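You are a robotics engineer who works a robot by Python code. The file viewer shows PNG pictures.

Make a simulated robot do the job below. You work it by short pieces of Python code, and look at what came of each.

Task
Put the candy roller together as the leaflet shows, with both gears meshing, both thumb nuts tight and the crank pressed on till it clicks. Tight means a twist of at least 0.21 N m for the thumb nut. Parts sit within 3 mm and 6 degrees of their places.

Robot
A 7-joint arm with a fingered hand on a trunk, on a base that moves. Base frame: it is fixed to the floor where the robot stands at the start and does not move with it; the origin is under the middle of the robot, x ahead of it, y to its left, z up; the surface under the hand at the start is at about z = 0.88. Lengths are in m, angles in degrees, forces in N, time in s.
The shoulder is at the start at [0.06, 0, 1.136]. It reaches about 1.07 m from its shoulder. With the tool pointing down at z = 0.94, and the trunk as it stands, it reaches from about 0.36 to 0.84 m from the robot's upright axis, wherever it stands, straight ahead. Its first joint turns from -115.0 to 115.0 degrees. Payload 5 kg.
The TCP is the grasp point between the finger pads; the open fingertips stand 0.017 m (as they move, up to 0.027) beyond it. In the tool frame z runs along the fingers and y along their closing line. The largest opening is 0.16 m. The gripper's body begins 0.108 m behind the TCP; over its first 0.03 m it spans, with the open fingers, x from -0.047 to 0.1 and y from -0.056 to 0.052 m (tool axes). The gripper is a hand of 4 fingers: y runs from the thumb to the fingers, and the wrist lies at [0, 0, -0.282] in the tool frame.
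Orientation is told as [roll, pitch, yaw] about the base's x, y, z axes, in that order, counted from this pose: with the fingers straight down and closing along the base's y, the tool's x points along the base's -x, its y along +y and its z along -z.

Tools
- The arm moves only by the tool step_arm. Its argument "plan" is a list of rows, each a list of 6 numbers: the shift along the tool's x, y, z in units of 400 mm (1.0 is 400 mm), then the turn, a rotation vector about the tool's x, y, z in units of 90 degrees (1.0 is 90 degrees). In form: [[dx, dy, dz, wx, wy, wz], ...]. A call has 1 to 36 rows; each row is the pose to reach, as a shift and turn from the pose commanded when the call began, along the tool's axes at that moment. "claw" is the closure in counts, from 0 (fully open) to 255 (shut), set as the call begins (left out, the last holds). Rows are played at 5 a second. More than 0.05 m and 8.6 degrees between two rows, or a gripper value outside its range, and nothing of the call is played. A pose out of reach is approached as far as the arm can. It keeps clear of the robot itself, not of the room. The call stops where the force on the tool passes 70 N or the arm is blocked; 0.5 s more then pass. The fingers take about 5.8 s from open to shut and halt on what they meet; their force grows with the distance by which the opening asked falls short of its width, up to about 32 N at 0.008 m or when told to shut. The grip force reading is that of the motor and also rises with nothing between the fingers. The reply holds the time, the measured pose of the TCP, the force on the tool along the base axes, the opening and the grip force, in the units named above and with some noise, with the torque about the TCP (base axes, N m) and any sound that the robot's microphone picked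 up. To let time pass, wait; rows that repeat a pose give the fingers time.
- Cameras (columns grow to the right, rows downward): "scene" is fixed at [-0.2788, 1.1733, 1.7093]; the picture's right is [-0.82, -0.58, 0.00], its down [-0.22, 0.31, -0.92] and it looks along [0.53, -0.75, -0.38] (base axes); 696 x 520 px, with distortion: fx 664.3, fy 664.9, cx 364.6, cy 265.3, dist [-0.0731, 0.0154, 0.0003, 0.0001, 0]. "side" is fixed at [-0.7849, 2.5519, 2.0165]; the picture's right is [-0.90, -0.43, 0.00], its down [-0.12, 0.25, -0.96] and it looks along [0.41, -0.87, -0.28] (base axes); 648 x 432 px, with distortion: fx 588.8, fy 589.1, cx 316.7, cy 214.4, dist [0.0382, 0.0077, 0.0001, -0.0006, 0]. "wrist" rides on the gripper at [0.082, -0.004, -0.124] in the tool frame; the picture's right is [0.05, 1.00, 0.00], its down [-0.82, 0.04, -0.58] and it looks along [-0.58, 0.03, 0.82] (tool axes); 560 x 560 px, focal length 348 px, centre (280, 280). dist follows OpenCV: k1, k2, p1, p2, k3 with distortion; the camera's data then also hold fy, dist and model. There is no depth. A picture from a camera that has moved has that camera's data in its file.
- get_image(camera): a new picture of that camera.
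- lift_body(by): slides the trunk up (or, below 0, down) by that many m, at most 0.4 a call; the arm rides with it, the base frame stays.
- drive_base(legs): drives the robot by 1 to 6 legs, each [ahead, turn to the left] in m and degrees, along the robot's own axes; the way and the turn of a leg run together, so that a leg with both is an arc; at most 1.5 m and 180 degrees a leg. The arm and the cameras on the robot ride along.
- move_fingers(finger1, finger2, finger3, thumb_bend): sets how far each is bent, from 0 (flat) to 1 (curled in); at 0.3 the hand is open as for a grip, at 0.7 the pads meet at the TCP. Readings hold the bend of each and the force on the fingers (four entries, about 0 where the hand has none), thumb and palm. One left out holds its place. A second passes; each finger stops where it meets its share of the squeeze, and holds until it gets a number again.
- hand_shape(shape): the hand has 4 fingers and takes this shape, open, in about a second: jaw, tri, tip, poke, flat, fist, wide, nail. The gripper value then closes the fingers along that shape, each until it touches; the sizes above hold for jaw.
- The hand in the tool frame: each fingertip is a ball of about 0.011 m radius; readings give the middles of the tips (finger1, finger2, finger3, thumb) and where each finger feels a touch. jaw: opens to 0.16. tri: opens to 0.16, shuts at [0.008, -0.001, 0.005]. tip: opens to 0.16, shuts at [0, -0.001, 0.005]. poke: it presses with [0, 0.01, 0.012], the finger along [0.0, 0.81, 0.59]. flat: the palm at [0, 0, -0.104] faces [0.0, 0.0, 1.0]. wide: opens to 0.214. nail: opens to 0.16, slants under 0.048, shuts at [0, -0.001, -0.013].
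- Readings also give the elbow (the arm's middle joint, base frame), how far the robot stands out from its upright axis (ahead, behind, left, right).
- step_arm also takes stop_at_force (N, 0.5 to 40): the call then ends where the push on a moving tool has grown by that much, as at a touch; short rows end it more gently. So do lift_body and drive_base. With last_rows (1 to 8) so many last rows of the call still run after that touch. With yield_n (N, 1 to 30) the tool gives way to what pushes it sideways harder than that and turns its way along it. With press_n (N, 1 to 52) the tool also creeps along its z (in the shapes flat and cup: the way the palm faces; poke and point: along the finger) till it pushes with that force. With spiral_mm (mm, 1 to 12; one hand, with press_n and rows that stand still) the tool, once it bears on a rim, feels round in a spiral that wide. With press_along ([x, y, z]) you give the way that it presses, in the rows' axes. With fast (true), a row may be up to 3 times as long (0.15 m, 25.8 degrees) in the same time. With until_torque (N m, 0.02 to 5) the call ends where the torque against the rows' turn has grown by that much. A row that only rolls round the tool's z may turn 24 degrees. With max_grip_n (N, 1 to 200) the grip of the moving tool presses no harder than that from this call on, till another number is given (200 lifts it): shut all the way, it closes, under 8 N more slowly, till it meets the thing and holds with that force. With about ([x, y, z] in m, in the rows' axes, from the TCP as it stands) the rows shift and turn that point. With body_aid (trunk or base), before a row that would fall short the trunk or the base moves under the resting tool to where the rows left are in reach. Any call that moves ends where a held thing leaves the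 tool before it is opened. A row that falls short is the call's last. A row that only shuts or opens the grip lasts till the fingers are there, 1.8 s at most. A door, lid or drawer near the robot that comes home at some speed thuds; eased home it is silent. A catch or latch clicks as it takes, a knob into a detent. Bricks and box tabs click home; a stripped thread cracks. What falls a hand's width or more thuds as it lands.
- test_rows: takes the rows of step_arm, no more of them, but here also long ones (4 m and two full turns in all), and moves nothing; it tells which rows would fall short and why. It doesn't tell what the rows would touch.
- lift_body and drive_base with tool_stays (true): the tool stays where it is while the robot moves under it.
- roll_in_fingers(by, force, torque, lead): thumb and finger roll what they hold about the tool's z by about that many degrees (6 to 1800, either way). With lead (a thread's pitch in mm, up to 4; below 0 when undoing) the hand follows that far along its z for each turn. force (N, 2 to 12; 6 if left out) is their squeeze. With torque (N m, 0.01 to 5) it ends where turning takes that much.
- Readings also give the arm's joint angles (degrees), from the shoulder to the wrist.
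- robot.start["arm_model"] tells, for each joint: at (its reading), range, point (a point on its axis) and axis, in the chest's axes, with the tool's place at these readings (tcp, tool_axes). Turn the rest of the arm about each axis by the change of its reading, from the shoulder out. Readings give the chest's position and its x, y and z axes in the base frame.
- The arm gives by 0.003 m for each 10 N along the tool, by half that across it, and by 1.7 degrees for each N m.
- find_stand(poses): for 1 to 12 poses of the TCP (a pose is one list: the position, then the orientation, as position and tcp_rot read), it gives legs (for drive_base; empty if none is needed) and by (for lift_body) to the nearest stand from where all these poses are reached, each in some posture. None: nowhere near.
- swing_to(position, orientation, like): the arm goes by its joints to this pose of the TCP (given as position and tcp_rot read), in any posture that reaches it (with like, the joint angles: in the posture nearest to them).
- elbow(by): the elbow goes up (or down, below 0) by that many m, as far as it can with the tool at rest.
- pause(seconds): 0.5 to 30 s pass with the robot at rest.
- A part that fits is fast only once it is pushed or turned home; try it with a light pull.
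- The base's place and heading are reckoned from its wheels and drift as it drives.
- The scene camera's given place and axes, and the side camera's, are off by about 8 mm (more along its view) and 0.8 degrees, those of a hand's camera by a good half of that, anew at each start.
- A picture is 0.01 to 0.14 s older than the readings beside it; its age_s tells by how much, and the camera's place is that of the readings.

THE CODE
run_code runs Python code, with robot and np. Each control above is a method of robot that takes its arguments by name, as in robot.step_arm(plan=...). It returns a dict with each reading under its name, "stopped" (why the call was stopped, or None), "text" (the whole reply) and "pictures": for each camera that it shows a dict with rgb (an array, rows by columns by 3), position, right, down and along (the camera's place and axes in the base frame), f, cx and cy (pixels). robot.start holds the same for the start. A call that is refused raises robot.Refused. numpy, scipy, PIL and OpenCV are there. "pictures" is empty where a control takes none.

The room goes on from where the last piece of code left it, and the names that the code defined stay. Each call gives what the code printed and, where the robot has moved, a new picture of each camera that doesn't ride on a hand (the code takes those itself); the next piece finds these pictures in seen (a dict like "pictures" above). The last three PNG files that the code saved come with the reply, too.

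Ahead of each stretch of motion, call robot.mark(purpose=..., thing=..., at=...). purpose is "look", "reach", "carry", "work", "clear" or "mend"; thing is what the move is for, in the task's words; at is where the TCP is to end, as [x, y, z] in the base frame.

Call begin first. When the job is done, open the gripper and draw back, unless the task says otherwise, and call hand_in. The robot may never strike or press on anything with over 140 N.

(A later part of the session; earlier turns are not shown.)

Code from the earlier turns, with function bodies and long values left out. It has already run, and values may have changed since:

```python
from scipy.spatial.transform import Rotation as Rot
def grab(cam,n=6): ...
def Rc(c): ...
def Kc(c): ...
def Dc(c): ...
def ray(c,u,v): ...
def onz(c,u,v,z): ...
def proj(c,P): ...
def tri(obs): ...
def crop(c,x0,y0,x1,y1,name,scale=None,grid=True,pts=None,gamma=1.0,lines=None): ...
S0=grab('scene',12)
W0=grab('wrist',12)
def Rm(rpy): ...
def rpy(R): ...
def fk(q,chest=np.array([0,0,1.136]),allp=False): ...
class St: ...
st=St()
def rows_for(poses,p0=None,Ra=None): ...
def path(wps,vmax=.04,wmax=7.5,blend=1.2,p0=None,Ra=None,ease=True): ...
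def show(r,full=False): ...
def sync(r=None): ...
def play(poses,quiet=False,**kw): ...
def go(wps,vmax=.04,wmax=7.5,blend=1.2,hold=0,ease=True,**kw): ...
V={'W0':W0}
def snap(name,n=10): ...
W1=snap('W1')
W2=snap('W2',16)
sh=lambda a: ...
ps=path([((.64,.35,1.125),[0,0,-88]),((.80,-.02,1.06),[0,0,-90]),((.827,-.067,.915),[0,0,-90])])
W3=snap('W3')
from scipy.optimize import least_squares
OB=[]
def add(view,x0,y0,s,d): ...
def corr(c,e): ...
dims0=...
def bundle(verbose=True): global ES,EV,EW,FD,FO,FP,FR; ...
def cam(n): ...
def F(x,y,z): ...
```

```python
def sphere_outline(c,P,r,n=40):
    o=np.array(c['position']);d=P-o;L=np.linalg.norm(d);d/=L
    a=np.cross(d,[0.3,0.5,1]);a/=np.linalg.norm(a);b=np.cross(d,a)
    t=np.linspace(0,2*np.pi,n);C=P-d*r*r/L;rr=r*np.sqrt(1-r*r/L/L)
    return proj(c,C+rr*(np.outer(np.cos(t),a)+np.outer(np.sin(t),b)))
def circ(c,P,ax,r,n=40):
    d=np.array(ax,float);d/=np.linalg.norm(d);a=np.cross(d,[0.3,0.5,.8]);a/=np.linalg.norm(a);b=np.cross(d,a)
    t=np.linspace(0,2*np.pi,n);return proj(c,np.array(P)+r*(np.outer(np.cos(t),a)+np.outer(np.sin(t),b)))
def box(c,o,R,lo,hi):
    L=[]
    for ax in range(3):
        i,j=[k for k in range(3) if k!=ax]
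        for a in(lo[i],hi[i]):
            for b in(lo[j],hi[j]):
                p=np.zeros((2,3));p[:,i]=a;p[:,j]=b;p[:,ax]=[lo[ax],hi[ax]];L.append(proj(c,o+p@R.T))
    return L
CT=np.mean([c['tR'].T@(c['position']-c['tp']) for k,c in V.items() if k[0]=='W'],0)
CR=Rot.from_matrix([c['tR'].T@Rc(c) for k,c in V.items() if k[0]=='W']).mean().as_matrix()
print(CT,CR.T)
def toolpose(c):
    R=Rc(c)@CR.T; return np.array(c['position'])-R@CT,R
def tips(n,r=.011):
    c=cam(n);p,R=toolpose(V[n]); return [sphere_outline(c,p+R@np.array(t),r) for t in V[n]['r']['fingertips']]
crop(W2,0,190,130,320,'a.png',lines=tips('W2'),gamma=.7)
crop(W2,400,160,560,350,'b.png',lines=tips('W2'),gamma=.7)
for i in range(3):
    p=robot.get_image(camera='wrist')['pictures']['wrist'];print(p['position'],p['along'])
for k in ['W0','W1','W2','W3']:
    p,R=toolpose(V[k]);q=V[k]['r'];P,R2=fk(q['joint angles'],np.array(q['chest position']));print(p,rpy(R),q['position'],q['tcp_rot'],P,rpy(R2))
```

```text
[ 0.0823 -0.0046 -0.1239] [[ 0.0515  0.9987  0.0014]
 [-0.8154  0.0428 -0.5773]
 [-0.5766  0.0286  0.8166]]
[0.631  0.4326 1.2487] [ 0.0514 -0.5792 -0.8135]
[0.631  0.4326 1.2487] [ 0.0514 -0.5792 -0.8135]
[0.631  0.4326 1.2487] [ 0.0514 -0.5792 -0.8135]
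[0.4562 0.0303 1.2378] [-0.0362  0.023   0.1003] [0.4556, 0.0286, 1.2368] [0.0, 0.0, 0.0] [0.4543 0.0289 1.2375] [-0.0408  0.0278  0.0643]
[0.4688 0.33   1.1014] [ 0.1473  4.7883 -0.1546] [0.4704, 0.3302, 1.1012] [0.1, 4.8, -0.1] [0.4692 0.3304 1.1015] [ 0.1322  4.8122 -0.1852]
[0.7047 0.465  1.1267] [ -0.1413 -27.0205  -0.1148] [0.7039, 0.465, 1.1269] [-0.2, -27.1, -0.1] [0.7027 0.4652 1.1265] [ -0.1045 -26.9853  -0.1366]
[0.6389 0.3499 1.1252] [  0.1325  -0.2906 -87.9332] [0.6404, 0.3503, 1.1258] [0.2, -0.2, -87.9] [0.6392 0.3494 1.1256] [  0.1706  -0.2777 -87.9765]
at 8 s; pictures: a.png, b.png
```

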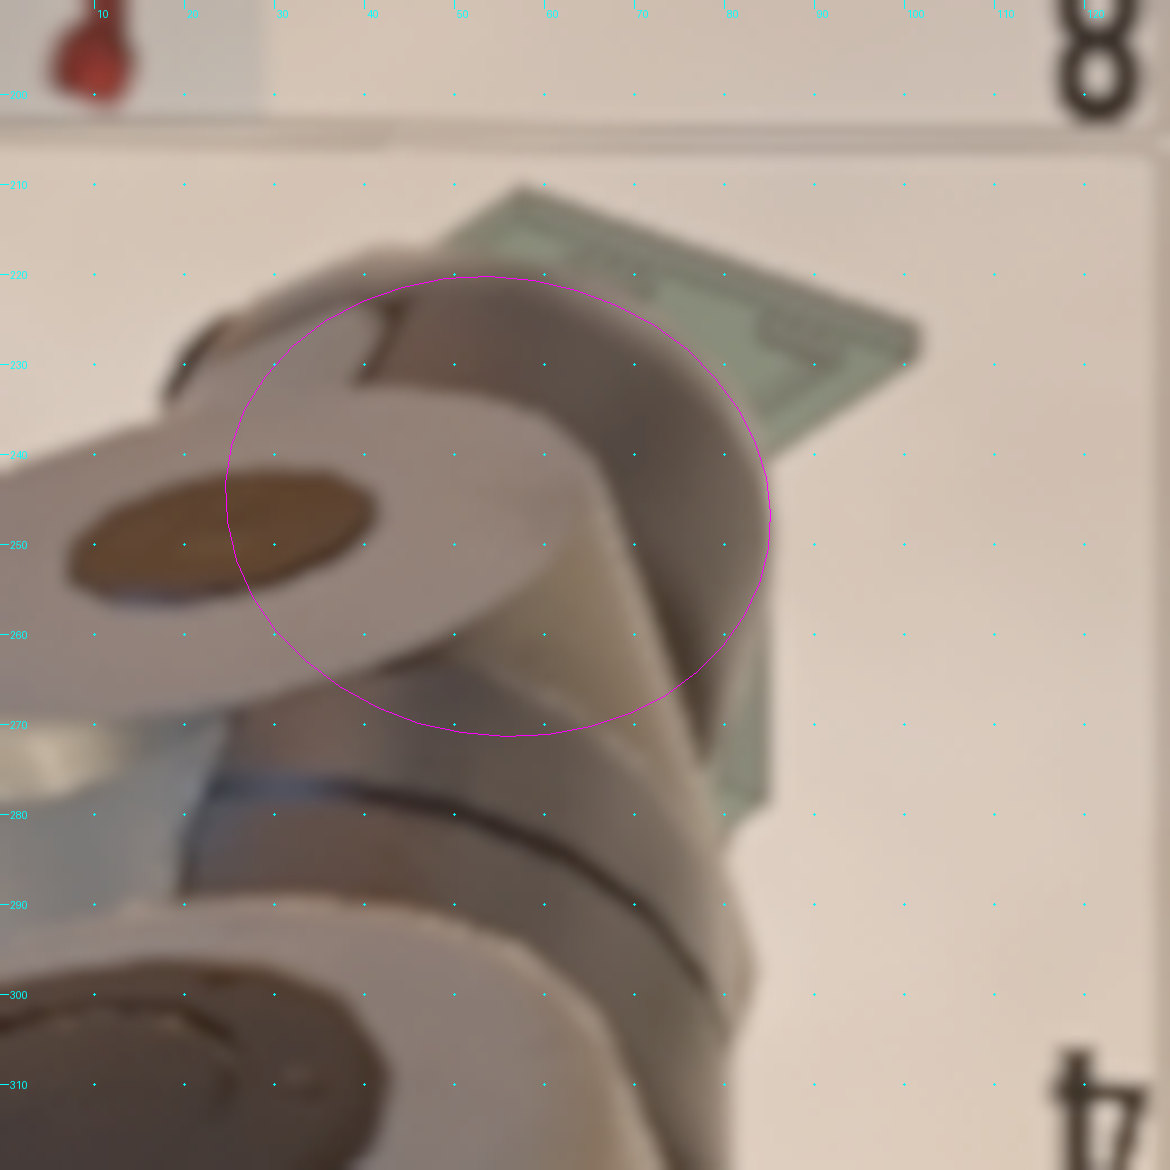

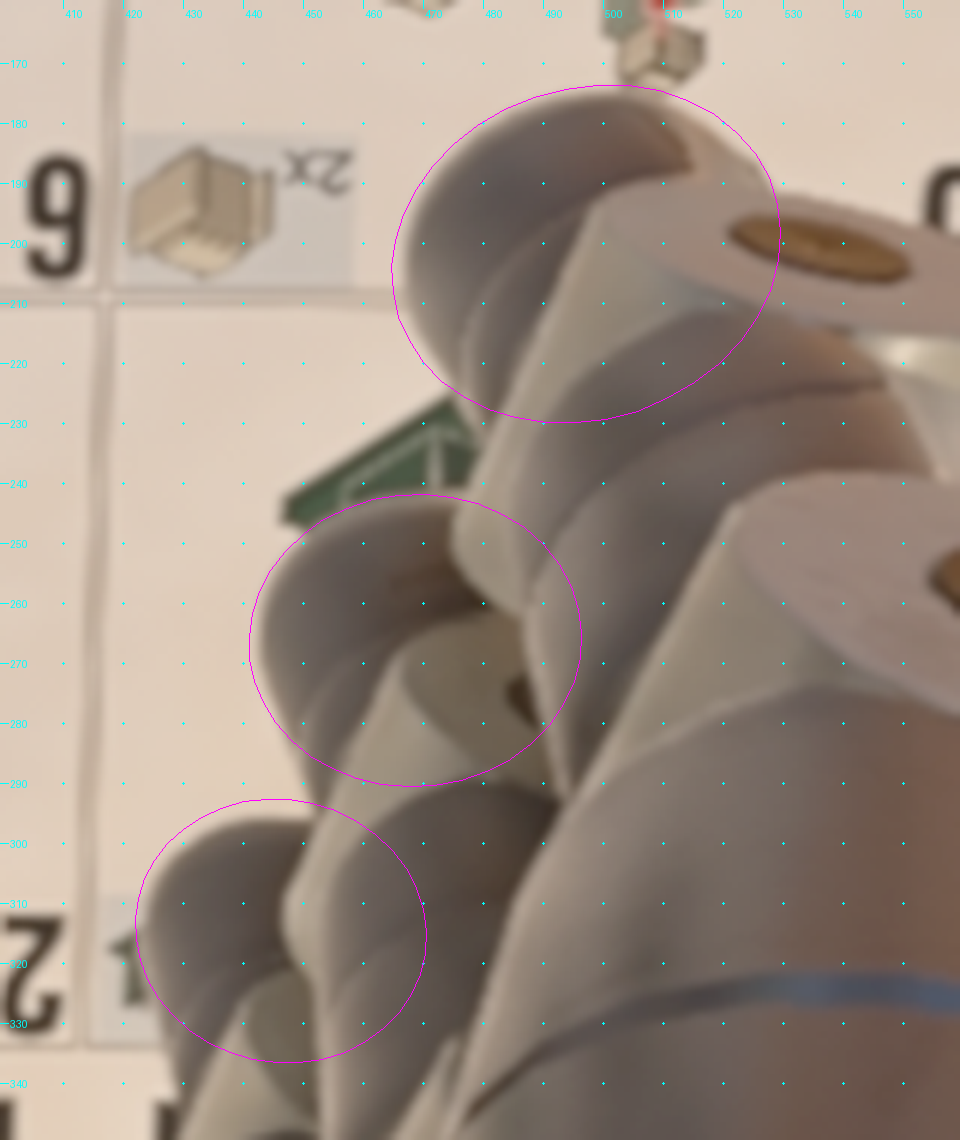

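```python
def fuse(c):
    q=c['r']; 
    if 'raw' not in c: c['raw']={k:np.array(c[k]) for k in('position','right','down','along')}
    p1,R1=toolpose(c['raw']); p2,R2=np.array(q['position']),Rm(q['tcp_rot']); p3,R3=fk(q['joint angles'],np.array(q['chest position'])+[.0009,0,0])
    p=(p1+p2+p3)/3 if np.linalg.norm(p3-p2)<.003 else (p1+p2)/2
    R=Rot.from_matrix([R1,R2,R3]).mean().as_matrix()
    c['tp'],c['tR']=p,R; c['position']=p+R@CT; c['right'],c['down'],c['along']=(R@CR).T
CT=np.array([.0821,-.0043,-.1239])
for k in ['W0','W1','W2','W3']: fuse(V[k])
def snap(name,n=10,**kw):
    c=grab('wrist',n); c['r']=st.r; fuse(c); V[name]=c; c['cmd']=(st.p.copy(),st.R.copy())
    crop(c,0,0,560,560,'w.png',scale=2,**kw); print('fused',c['tp'],rpy(c['tR']),'cmd',st.p,rpy(st.R)); return c
bundle()
a=tri([(cam('W0'),263,339.7),(cam('W3'),385.5,372)]);b=tri([(cam('W0'),174,338),(cam('W3'),366,433)]);print(a,b)
a=tri([(cam('W0'),250,308.5),(cam('W3'),335,381)]);b=tri([(cam('W0'),167,307.5),(cam('W3'),324,432)]);print(a,b)
def claw(w): return int(round(255*(1-w/.16)))
robot.mark(purpose='reach',thing='lower roller',at=[.83,-.066,.92])
r=go([((.68,.12,1.09),[0,0,-88]),((.825,-.055,1.0),[0,0,-88])],vmax=.03,blend=4,claw=claw(.056))
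print(r['text'])
W4=snap('W4')
```

```text
rms 0.3526326979090266 max 1.6498008309782222
EW [ 0.0054  0.0021 -0.     -0.0045  0.0016 -0.0056  0.    ] [0.0011 0.0027 0.0038 0.0015 0.0021 0.003  0.002 ] ES [-0.0022  0.0024  0.0094 -0.0086  0.0016  0.0026]
frame [0.5331 0.3517 0.8927] 2.541529069514481 [0.0009 0.0009 0.0048 0.0034]
{'a': np.float64(8.8), 'b': np.float64(31.6), 'c': np.float64(52.5), 'd': np.float64(67.6), 'h': np.float64(116.2), 'hs': np.float64(33.3), 'xf': np.float64(-103.8), 'xb': np.float64(74.3), 'yh': np.float64(71.2), 'sx': np.float64(20.7), 'sy': np.float64(60.1), 'sh': np.float64(143.9), 'px': np.float64(55.7), 'py': np.float64(22.1), 'ph': np.float64(67.8)}
W0 [ 0.0001  0.0003 -0.0005 -0.0003  0.0001  0.0007]
W1 [-0.     -0.0001  0.0002  0.0007  0.0001 -0.0004]
W3 [ 0.     -0.0001  0.0003 -0.0005 -0.0002 -0.0004]
c1 [ 0.5733 -0.1504  0.9025]
c2 [ 0.5672 -0.0072  0.9009]
c3 [ 0.6259 -0.0045  0.9011]
c4 [ 0.6321 -0.1494  0.902 ]
capA [ 0.5814 -0.1393  0.9017]
capB [ 0.6173 -0.0175  0.9019]
crank [ 0.4969 -0.0445  0.903 ]
feed1 [0.7625 0.0612 0.8878]
feed2 [0.7724 0.1039 0.8873]
handle [ 0.4879 -0.0096  0.9394]
nut1 [ 0.4501 -0.1689  0.8994]
nut2 [ 0.5073 -0.1773  0.8989]
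(array([0.8375, 0.0245, 0.904 ]), [array([ 0.3, -0.8]), array([0.8, 0.8])]) (array([ 0.8456, -0.1401,  0.9041]), [array([-0.1,  0.2]), array([-0.1, -0.2])])
(array([ 0.7633, -0.0002,  0.9059]), [array([ 0.1, -0.3]), array([0.2, 0.2])]) (array([ 0.77  , -0.1424,  0.9057]), [array([ 0.1, -0.2]), array([0.1, 0.2])])
{'stopped': None, 'time_s': 12.1, 'position': [0.8242, -0.055, 1.0015], 'tcp_rot': [0.1, -0.2, -87.8], 'ft_force': [0.4, 0.8, -0.6], 'ft_torque': [0.01, 0.0, -0.01], 'grip_width': 0.0559, 'finger_force': 0.1, 'joint angles': [4.1, 67.8, 0.2, 22.5, -35.4, 109.0, -41.2]} {"joints allow a turn about the tool's z of": [220.0, -130.0]}
time_s: 12.1
position: [0.8242, -0.055, 1.0015]
tcp_rot: [0.1, -0.2, -87.8]
ft_force: [0.4, 0.8, -0.6]
ft_torque: [0.01, 0.0, -0.01]
grip_width: 0.0559
finger_force: 0.1
shape: jaw
bend: [0.56, 0.56, 0.56, 0.56]
finger forces: [0.1, 0.1, 0.0, 0.0, 0.1, 0.0]
fingertips: [[0.0308, 0.0377, 0.0052], [0.0001, 0.038, 0.0059], [-0.0303, 0.0384, 0.0063], [-0.0007, -0.0415, 0.0041]]
joint angles: [4.1, 67.8, 0.2, 22.5, -35.4, 109.0, -41.2]
elbow: [0.4318, -0.0287, 1.2442]
joints allow a turn about the tool's z of: [220.0, -130.0]
trunk travel left (down, up): [-0.745, 0.245]
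robot x, y, heading: [-0.0013, -0.001, -0.3]
stands out: [0.908, 0.302, 0.345, 0.345]
chest position: [-0.0008, 0.0001, 1.1355]
chest axes: [[1.0, 0.0, -0.0001], [0.0, 1.0, 0.0], [0.0001, 0.0, 1.0]]
fused [ 0.8247 -0.0553  1.0012] [  0.0643  -0.2139 -87.8378] cmd [ 0.825 -0.055  1.   ] [  0.   0. -88.]
at 12 s; pictures: scene, side, w.png
```

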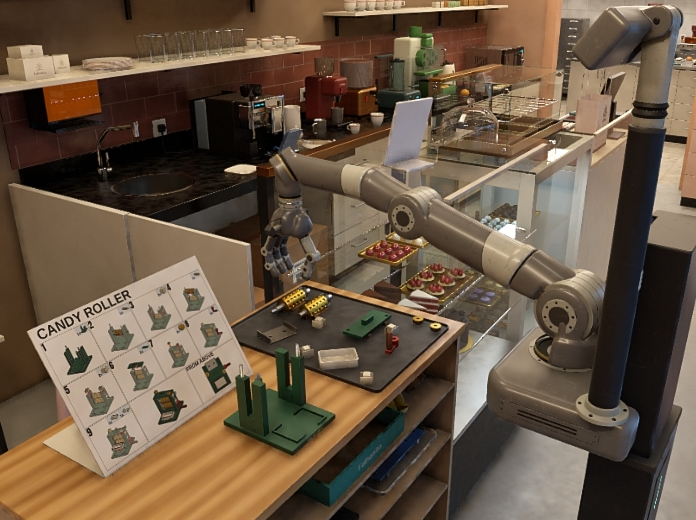

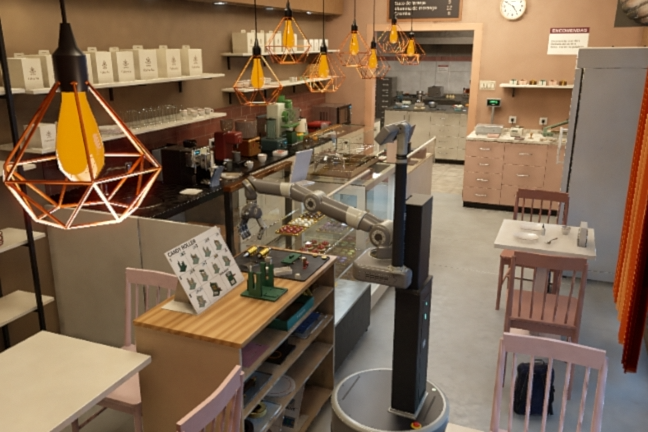

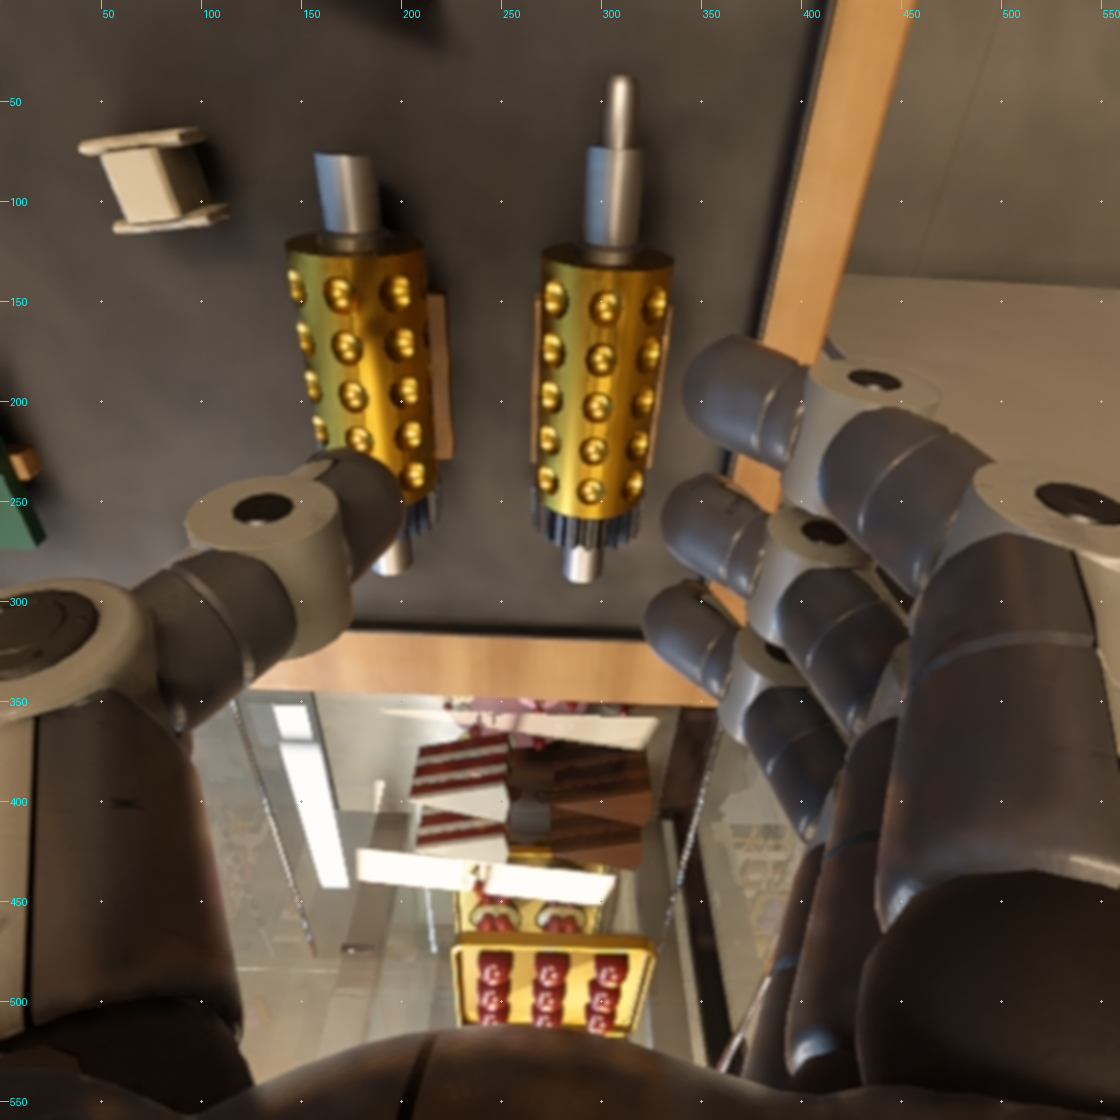

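```python
crop(W4,130,25,360,305,'a.png',scale=5,gamma=.7)
S4=grab('scene',4)
crop(S4,245,190,345,325,'b.png',scale=9,gamma=.7)
crop(W4,30,50,130,130,'c.png',scale=10,gamma=.8)
```

```text
at 12 s; pictures: a.png, b.png, c.png
```

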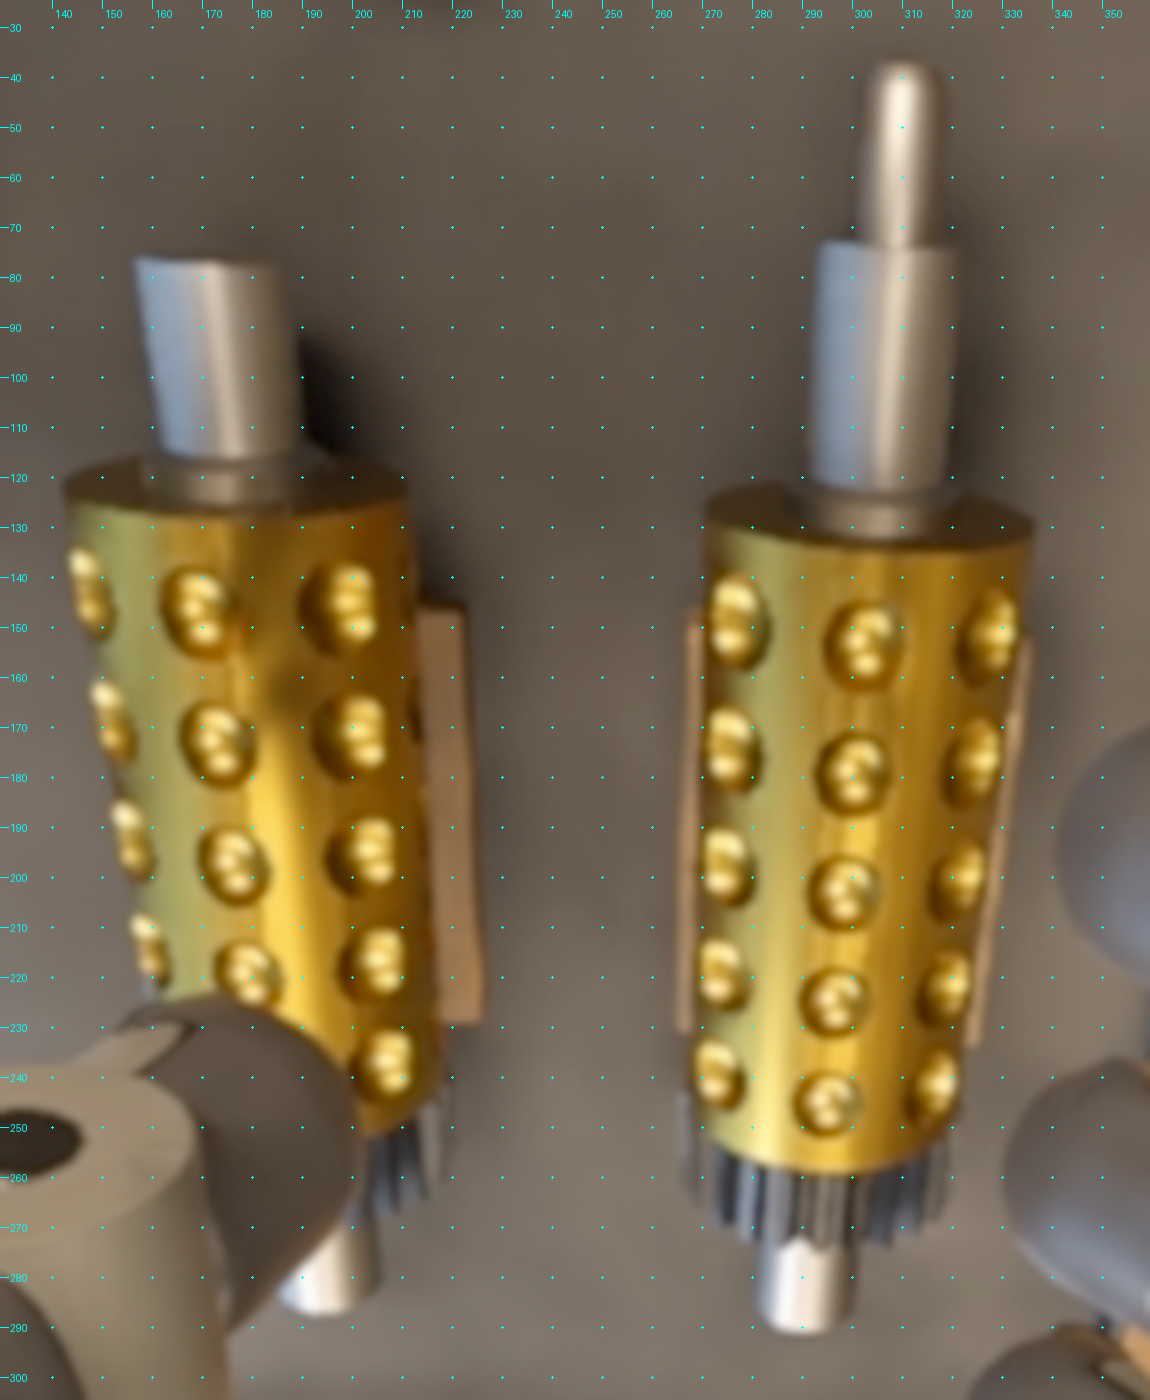

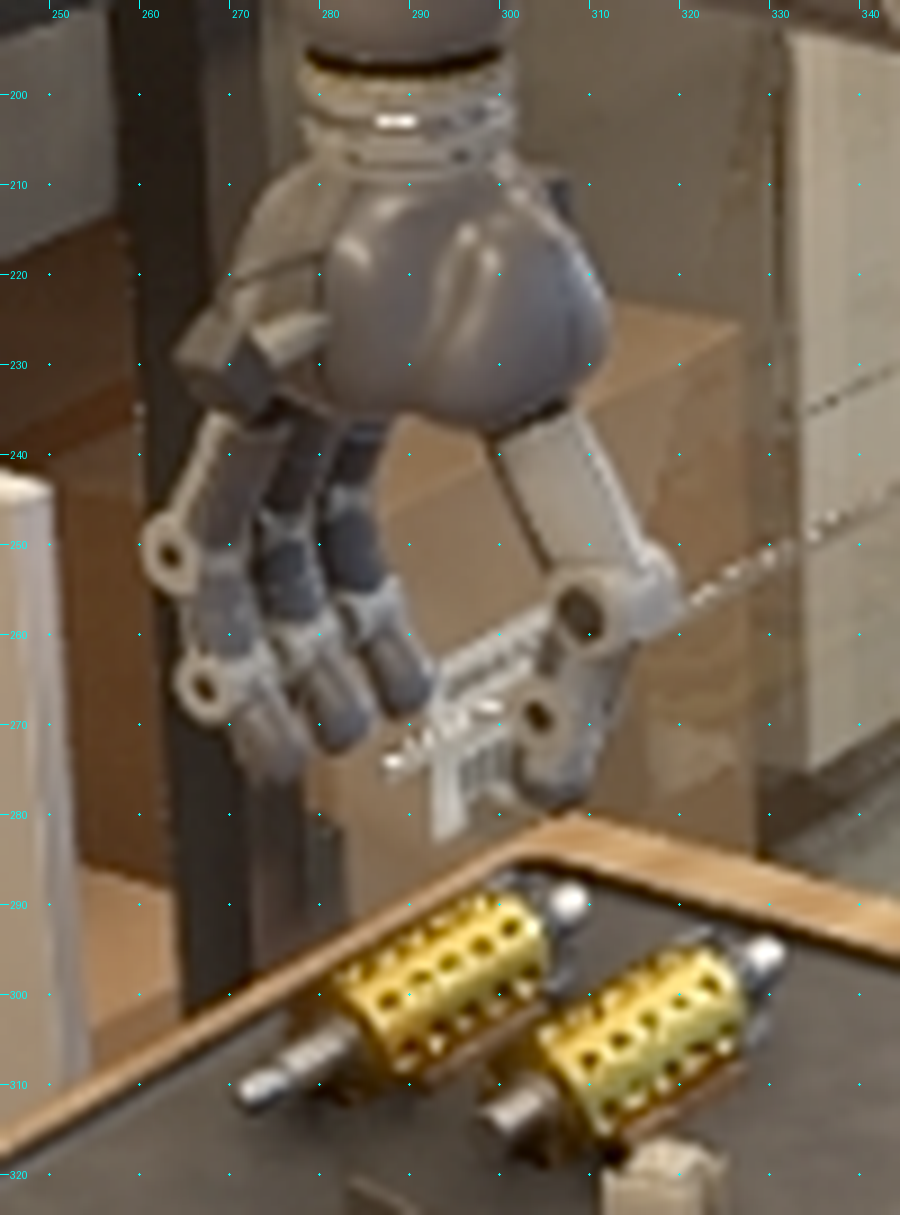

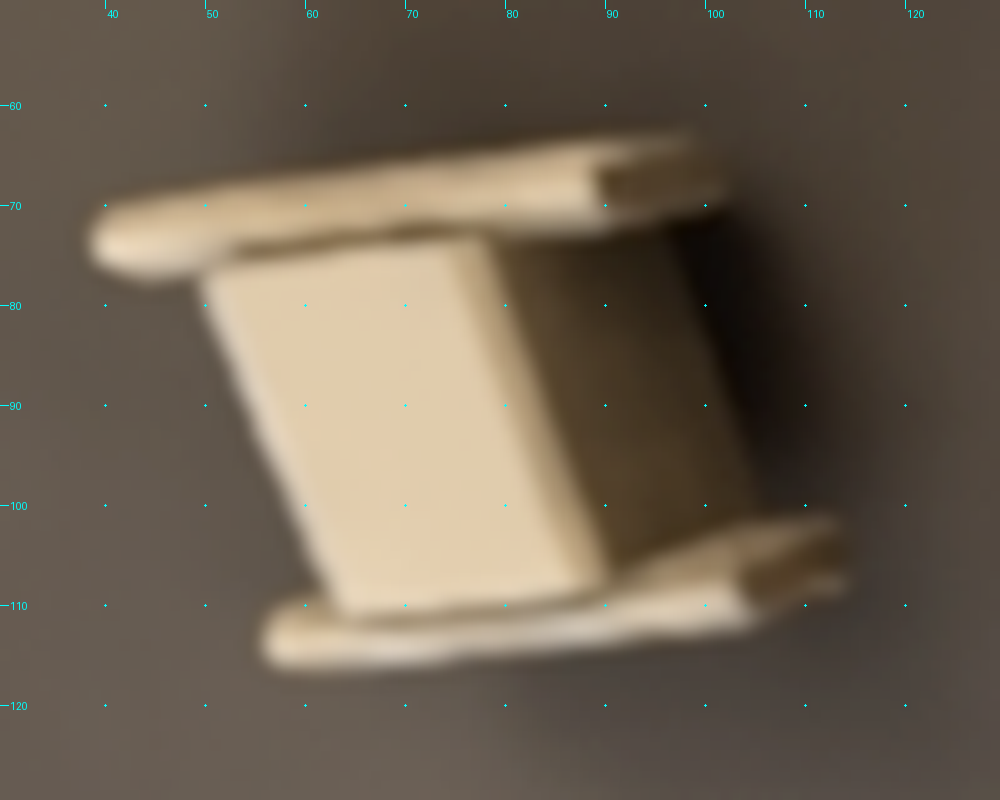

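```python
add('W4',130,25,5,{'r1tip':(903,61),'r2end':(207,259),'r1sh':(887,241),'r1face':(870,517),'r2face':(238,485)})
add('W0',70,60,4,{'r1tip':(776,1121),'r2end':(723,996),'r1sh':(741,1119),'r1face':(679,1119),'r2face':(667,996)})
add('W3',240,275,7,{'r1face':(990,812),'r2face':(662,802)})
bundle()
c=cam('W4');za=np.mean([FP[k][2] for k in('r1tip','r2end','r1sh','r1face','r2face')]);print(za)
def P4(X,Y,z): return onz(c,130+X/5-.5,25+Y/5-.5,z)
o=P4(870,517,za);e=P4(805,1332,za+.008);e[2]=za;ax1=(e-o)/np.linalg.norm(e-o);n1=np.cross([0,0,1],ax1);print(o,e,np.degrees(np.arctan2(ax1[1],ax1[0])))
for nm,X,Y,z in [('tip',903,61,0),('pinL',860,200,0),('pinR',936,200,0),('shL',819,241,0),('shR',957,246,0),('faceL',704,510,0),('faceR',1037,524,0),('collar',872,507,.01),('facetop',868,549,.02),('bodyend',820,1171,.02),('gearend',812,1247,.0225),('end',805,1332,.008),('gearL',680,1180,0),('gearR',950,1190,0),('chockL',687,612,-.012),('chockR',1031,640,-.012),('chockL2',678,1030,-.012)]:
    p=P4(X,Y,za+z)-o;print(nm,round(p@ax1*1000,1),round(p@n1*1000,1))
o2=P4(238,485,za);e2=P4(325,1314,za+.008);print(o2,e2,P4(207,259,za))
# thumb joints in the tool frame
def ontool(n,u,v,ax,val):
    o_,d=ray(cam(n),u,v);R=V[n]['tR'];o_=R.T@(o_-V[n]['tp']);d=R.T@d;return o_+d*(val-o_[ax])/d[ax]
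print(ontool('W4',131.5,254,0,.013),ontool('W4',12,313,0,.015),ontool('W4',437,190,0,.042),ontool('W4',545,251,0,.043),ontool('W4',412,265,0,.012))
```

```text
rms 0.3370687679823299 max 1.6449313054017694
EW [ 0.0057  0.0023 -0.0003 -0.0042  0.0008 -0.004  -0.0002] [0.0008 0.0026 0.0037 0.0015 0.0015 0.0019 0.002 ] ES [-0.0042  0.0022  0.0086 -0.0086  0.0031  0.0033]
frame [0.5332 0.3518 0.8929] 2.434094945918466 [0.0008 0.0008 0.0046 0.0021]
{'a': np.float64(8.8), 'b': np.float64(31.6), 'c': np.float64(52.5), 'd': np.float64(67.6), 'h': np.float64(116.3), 'hs': np.float64(33.3), 'xf': np.float64(-103.9), 'xb': np.float64(74.3), 'yh': np.float64(71.2), 'sx': np.float64(20.7), 'sy': np.float64(60.1), 'sh': np.float64(144.0), 'px': np.float64(55.7), 'py': np.float64(22.1), 'ph': np.float64(67.9)}
W0 [ 0.0001  0.0002 -0.0004  0.      0.0001  0.0007]
W1 [-0.     -0.0001  0.0002  0.0006  0.0001 -0.0004]
W3 [-0.0001 -0.0001  0.0002 -0.0007 -0.0003 -0.0003]
W4 [ 0.0001 -0.     -0.      0.      0.0001 -0.    ]
c1 [ 0.5725 -0.1502  0.9029]
c2 [ 0.5666 -0.0071  0.9012]
c3 [ 0.6253 -0.0046  0.9014]
c4 [ 0.6313 -0.1494  0.9024]
capA [ 0.5806 -0.1392  0.9021]
capB [ 0.6168 -0.0176  0.9022]
crank [ 0.4963 -0.0443  0.9034]
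feed1 [0.7622 0.0609 0.8881]
feed2 [0.7721 0.1036 0.8875]
handle [ 0.4874 -0.0094  0.9397]
nut1 [ 0.4493 -0.1685  0.8998]
nut2 [ 0.5064 -0.177   0.8993]
r1face [ 0.841  -0.0203  0.9033]
r1sh [0.8391 0.0082 0.9037]
r1tip [0.8385 0.0245 0.9047]
r2end [ 0.7644 -0.0004  0.9048]
r2face [ 0.7658 -0.0238  0.9038]
0.9040576645128058
[ 0.841  -0.0202  0.9041] [ 0.846  -0.1372  0.9041] -87.56140458582604
tip -44.8 -0.6
pinL -32.2 -4.0
pinR -32.6 4.3
shL -28.1 -8.2
shR -28.4 7.1
faceL 0.2 -19.9
faceR -0.2 20.1
collar -3.2 -0.6
facetop -0.9 -1.4
bodyend 80.0 -0.7
gearend 91.0 -1.1
end 117.1 0.0
gearL 95.2 -20.3
gearR 94.9 20.8
chockL 15.3 -21.9
chockR 16.5 23.3
chockL2 76.2 -21.5
[ 0.7658 -0.0237  0.9041] [ 0.7718 -0.1407  0.9121] [ 0.7642 -0.0005  0.9041]
[ 0.013  -0.0484 -0.0186] [ 0.015  -0.0676 -0.0543] [ 0.042   0.0542 -0.0168] [ 0.043   0.0647 -0.056 ] [ 0.012   0.0549 -0.0152]
at 12 s; pictures: none, as the robot has not moved
```

```python
YF=2.44
tgt=((.8443,-.0670,.9065),[0,0,YF-90])
print(robot.test_rows(plan=rows_for(path([tgt])))['text'])
robot.mark(purpose='reach',thing='lower roller',at=list(tgt[0]))
r=go([((.8443,-.067,.95),[0,0,YF-90]),tgt],vmax=.018,blend=1.5,claw=claw(.050))
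print(r['finger forces'])
if abs(r['ft_force'][2])<3 and np.linalg.norm(np.array(r['position'])-tgt[0])<.004:
    W5=snap('W5',4); crop(W5,0,0,560,560,'a.png',scale=2)
    r=play([(st.p,st.R)],claw=255,max_grip_n=20); print(r['text'])
W6=snap('W6')
```

```text
would fall short: row 3, 4 (row 3: the arm is stretched; short by 0.012 m and 0.0 degrees; no clear posture reaches the last pose from here; it does with the base 0.1 m ahead and 0.0 to the left; it does with the tool turned by [1.0, -15.0, 0.0] degrees about the base axes; with body_aid the robot looks for a place from which the rows are in reach)
fingertips at the last pose, as now bent (base frame): [[0.881, -0.035, 0.901], [0.882, -0.065, 0.901], [0.883, -0.095, 0.901], [0.803, -0.069, 0.903]]
{'stopped': None, 'time_s': 13.2, 'position': [0.8347, -0.061, 0.9724], 'tcp_rot': [0.2, -0.2, -87.8], 'ft_force': [0.7, -0.1, -0.4], 'ft_torque': [0.0, 0.02, 0.01], 'grip_width': 0.0509, 'finger_force': 0.0, 'joint angles': [3.9, 76.8, -6.7, 9.8, -31.5, 114.4, -45.0]} {'out of reach, approached as far as the arm can': 'row 3 (row 3: the arm is stretched; short by 0.009 m and 0.0 degrees)', "joints allow a turn about the tool's z of": [220.0, -130.0]}
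[0.1, 0.0, 0.1, 0.0, 0.1, 0.0]
fused [ 0.8345 -0.0617  0.9724] [  0.1197  -0.232  -87.823 ] cmd [ 0.8347 -0.061   0.9724] [  0.2  -0.2 -87.8]
at 13 s; pictures: scene, side, w.png
```

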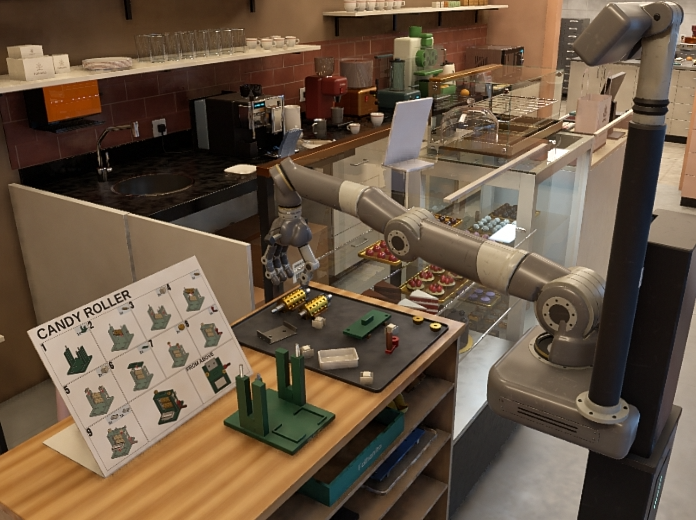

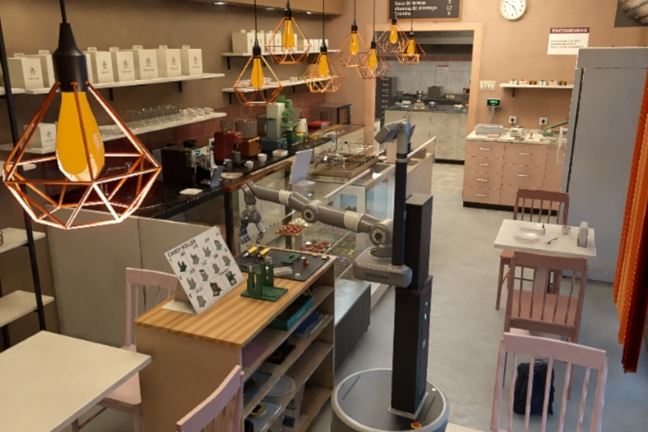

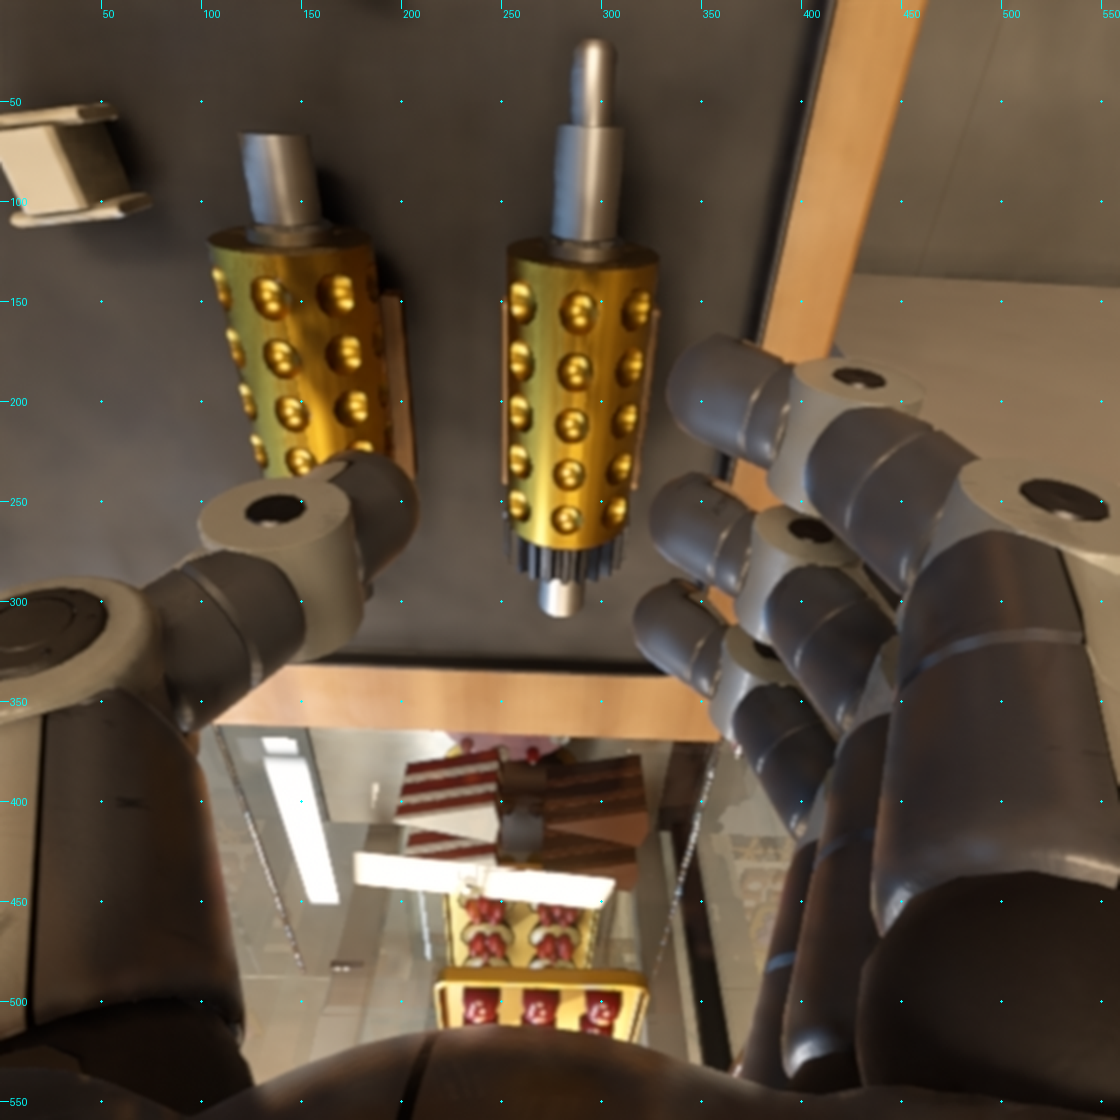

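```python
def Rt(R,ax,deg): return R@Rot.from_euler(ax,deg,degrees=True).as_matrix()
def ok(wps,**kw):
    t=robot.test_rows(plan=rows_for(path(wps,**kw)))['text'].split('\n')[0]; print(t); return t.startswith('every row')
C1=np.array([.8430,-.0670,.9035])
for tilt in (2,3,4):
    Rg=Rot.from_euler('z',YF,degrees=True).as_matrix()@Rot.from_euler('y',-tilt,degrees=True).as_matrix()@Rm([0,0,-90])
    pg=C1-Rg@np.array([0,-.0013,.003])
    print(tilt,Rg[:,2],pg);ok([(pg+[0,0,.04],Rg),(pg,Rg)],vmax=.018)
crop(W6,235,240,330,320,'a.png',scale=12,gamma=.5)
crop(W0,160,285,270,355,'b.png',scale=11,gamma=.5)
```

```text
2 [ 0.0349  0.0015 -0.9994] [ 0.8442 -0.0669  0.9065]
every row is in reach
3 [ 0.0523  0.0022 -0.9986] [ 0.8441 -0.067   0.9066]
every row is in reach
4 [ 0.0697  0.003  -0.9976] [ 0.8441 -0.067   0.9066]
every row is in reach
at 13 s; pictures: scene, side, a.png, b.png
```

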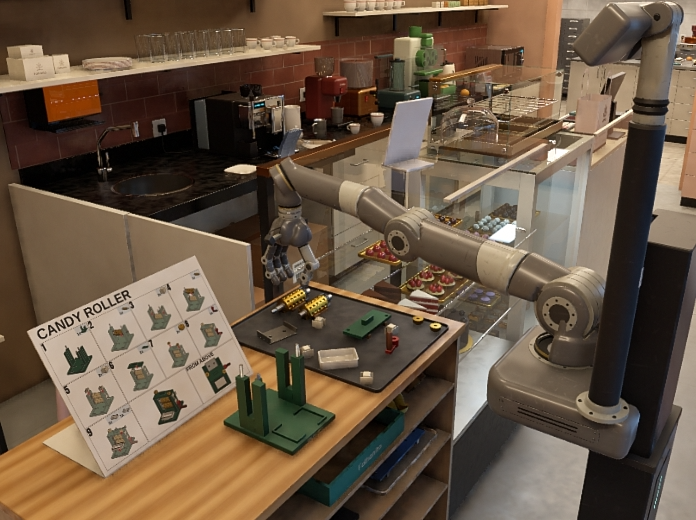

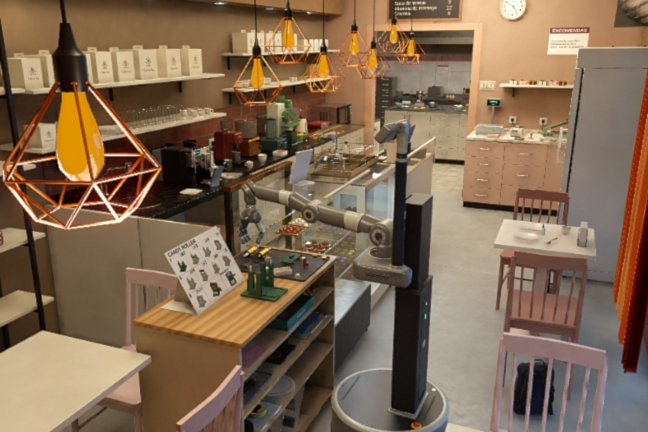

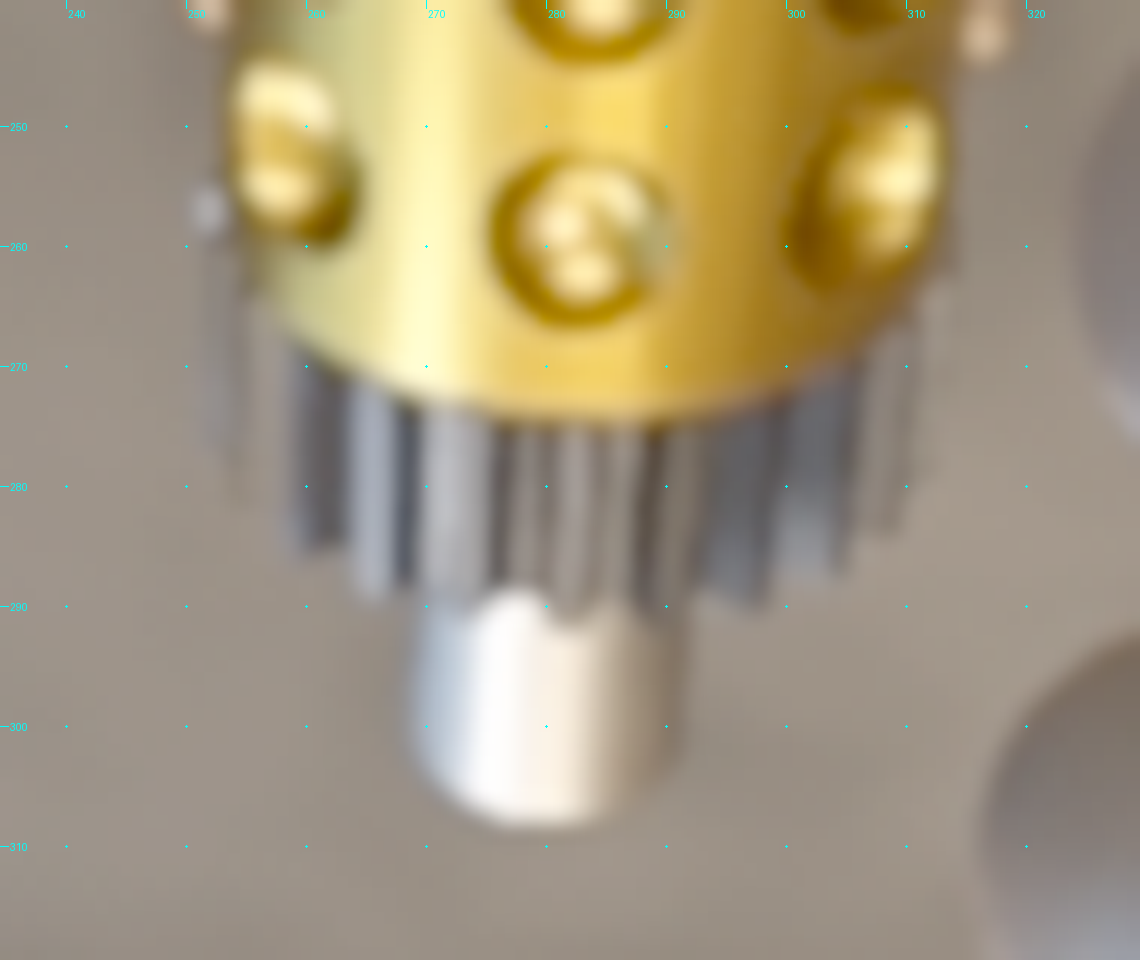

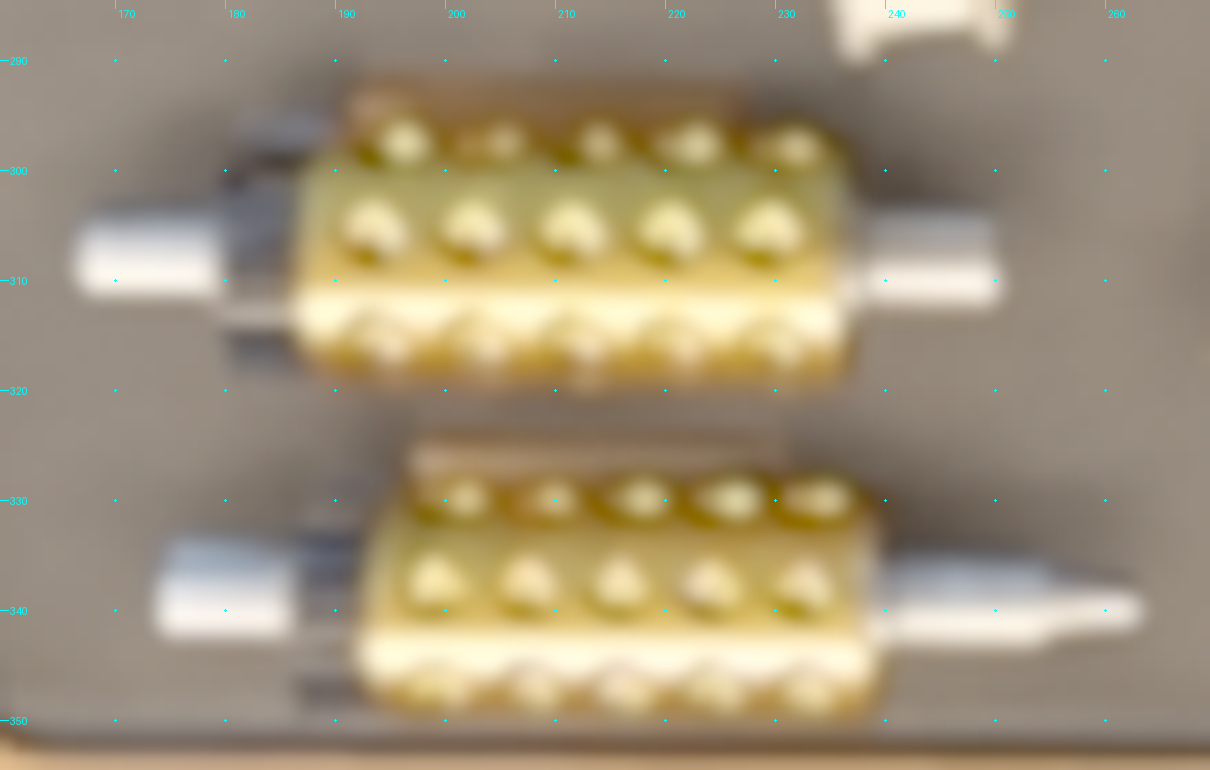

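```python
Rg=Rot.from_euler('z',YF,degrees=True).as_matrix()@Rot.from_euler('y',-3,degrees=True).as_matrix()@Rm([0,0,-90])
pg=C1-Rg@np.array([0,-.0013,.003])
st.p=W6['tp']-[0,0,.001]; st.R=W6['tR']
robot.mark(purpose='reach',thing='lower roller',at=list(pg))
r=go([(pg+[0,0,.04],Rg),(pg,Rg)],vmax=.015,blend=1.5)
print(r['finger forces'])
W5=snap('W5',6)
def roller_lines(c,C,ax,drive=True):
    L=[circ(c,C+ax*s,ax,r_) for s,r_ in [(-.047,.02),(.033,.02),(.046,.022),(.0702,.008),(-.0752 if drive else -.0702,.008)]]
    if drive: L.append(circ(c,C-ax*.092,ax,.003))
    return L
crop(W5,100,0,460,400,'w.png',lines=roller_lines(cam('W5'),C1+[0,0,.0005],ax1)+tips('W5'))
```

```text
{'stopped': None, 'time_s': 14.7, 'position': [0.8435, -0.066, 0.9066], 'tcp_rot': [3.1, 0.0, -87.5], 'ft_force': [0.1, -0.1, 0.3], 'ft_torque': [-0.02, 0.06, 0.0], 'grip_width': 0.0509, 'finger_force': 0.1, 'joint angles': [4.6, 71.0, -1.6, 30.6, -24.4, 89.9, -34.6]} {'touch': [None, None, None, [-0.0005, -0.0584, -0.0105]], "joints allow a turn about the tool's z of": [220.0, -140.0]}
[0.1, 0.0, 0.0, 0.0, 0.8, 0.1]
fused [ 0.8443 -0.0657  0.9073] [  3.0888   0.0949 -87.4966] cmd [ 0.8441 -0.067   0.9066] [  3.     0.   -87.56]
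at 15 s; pictures: scene, side, w.png
```

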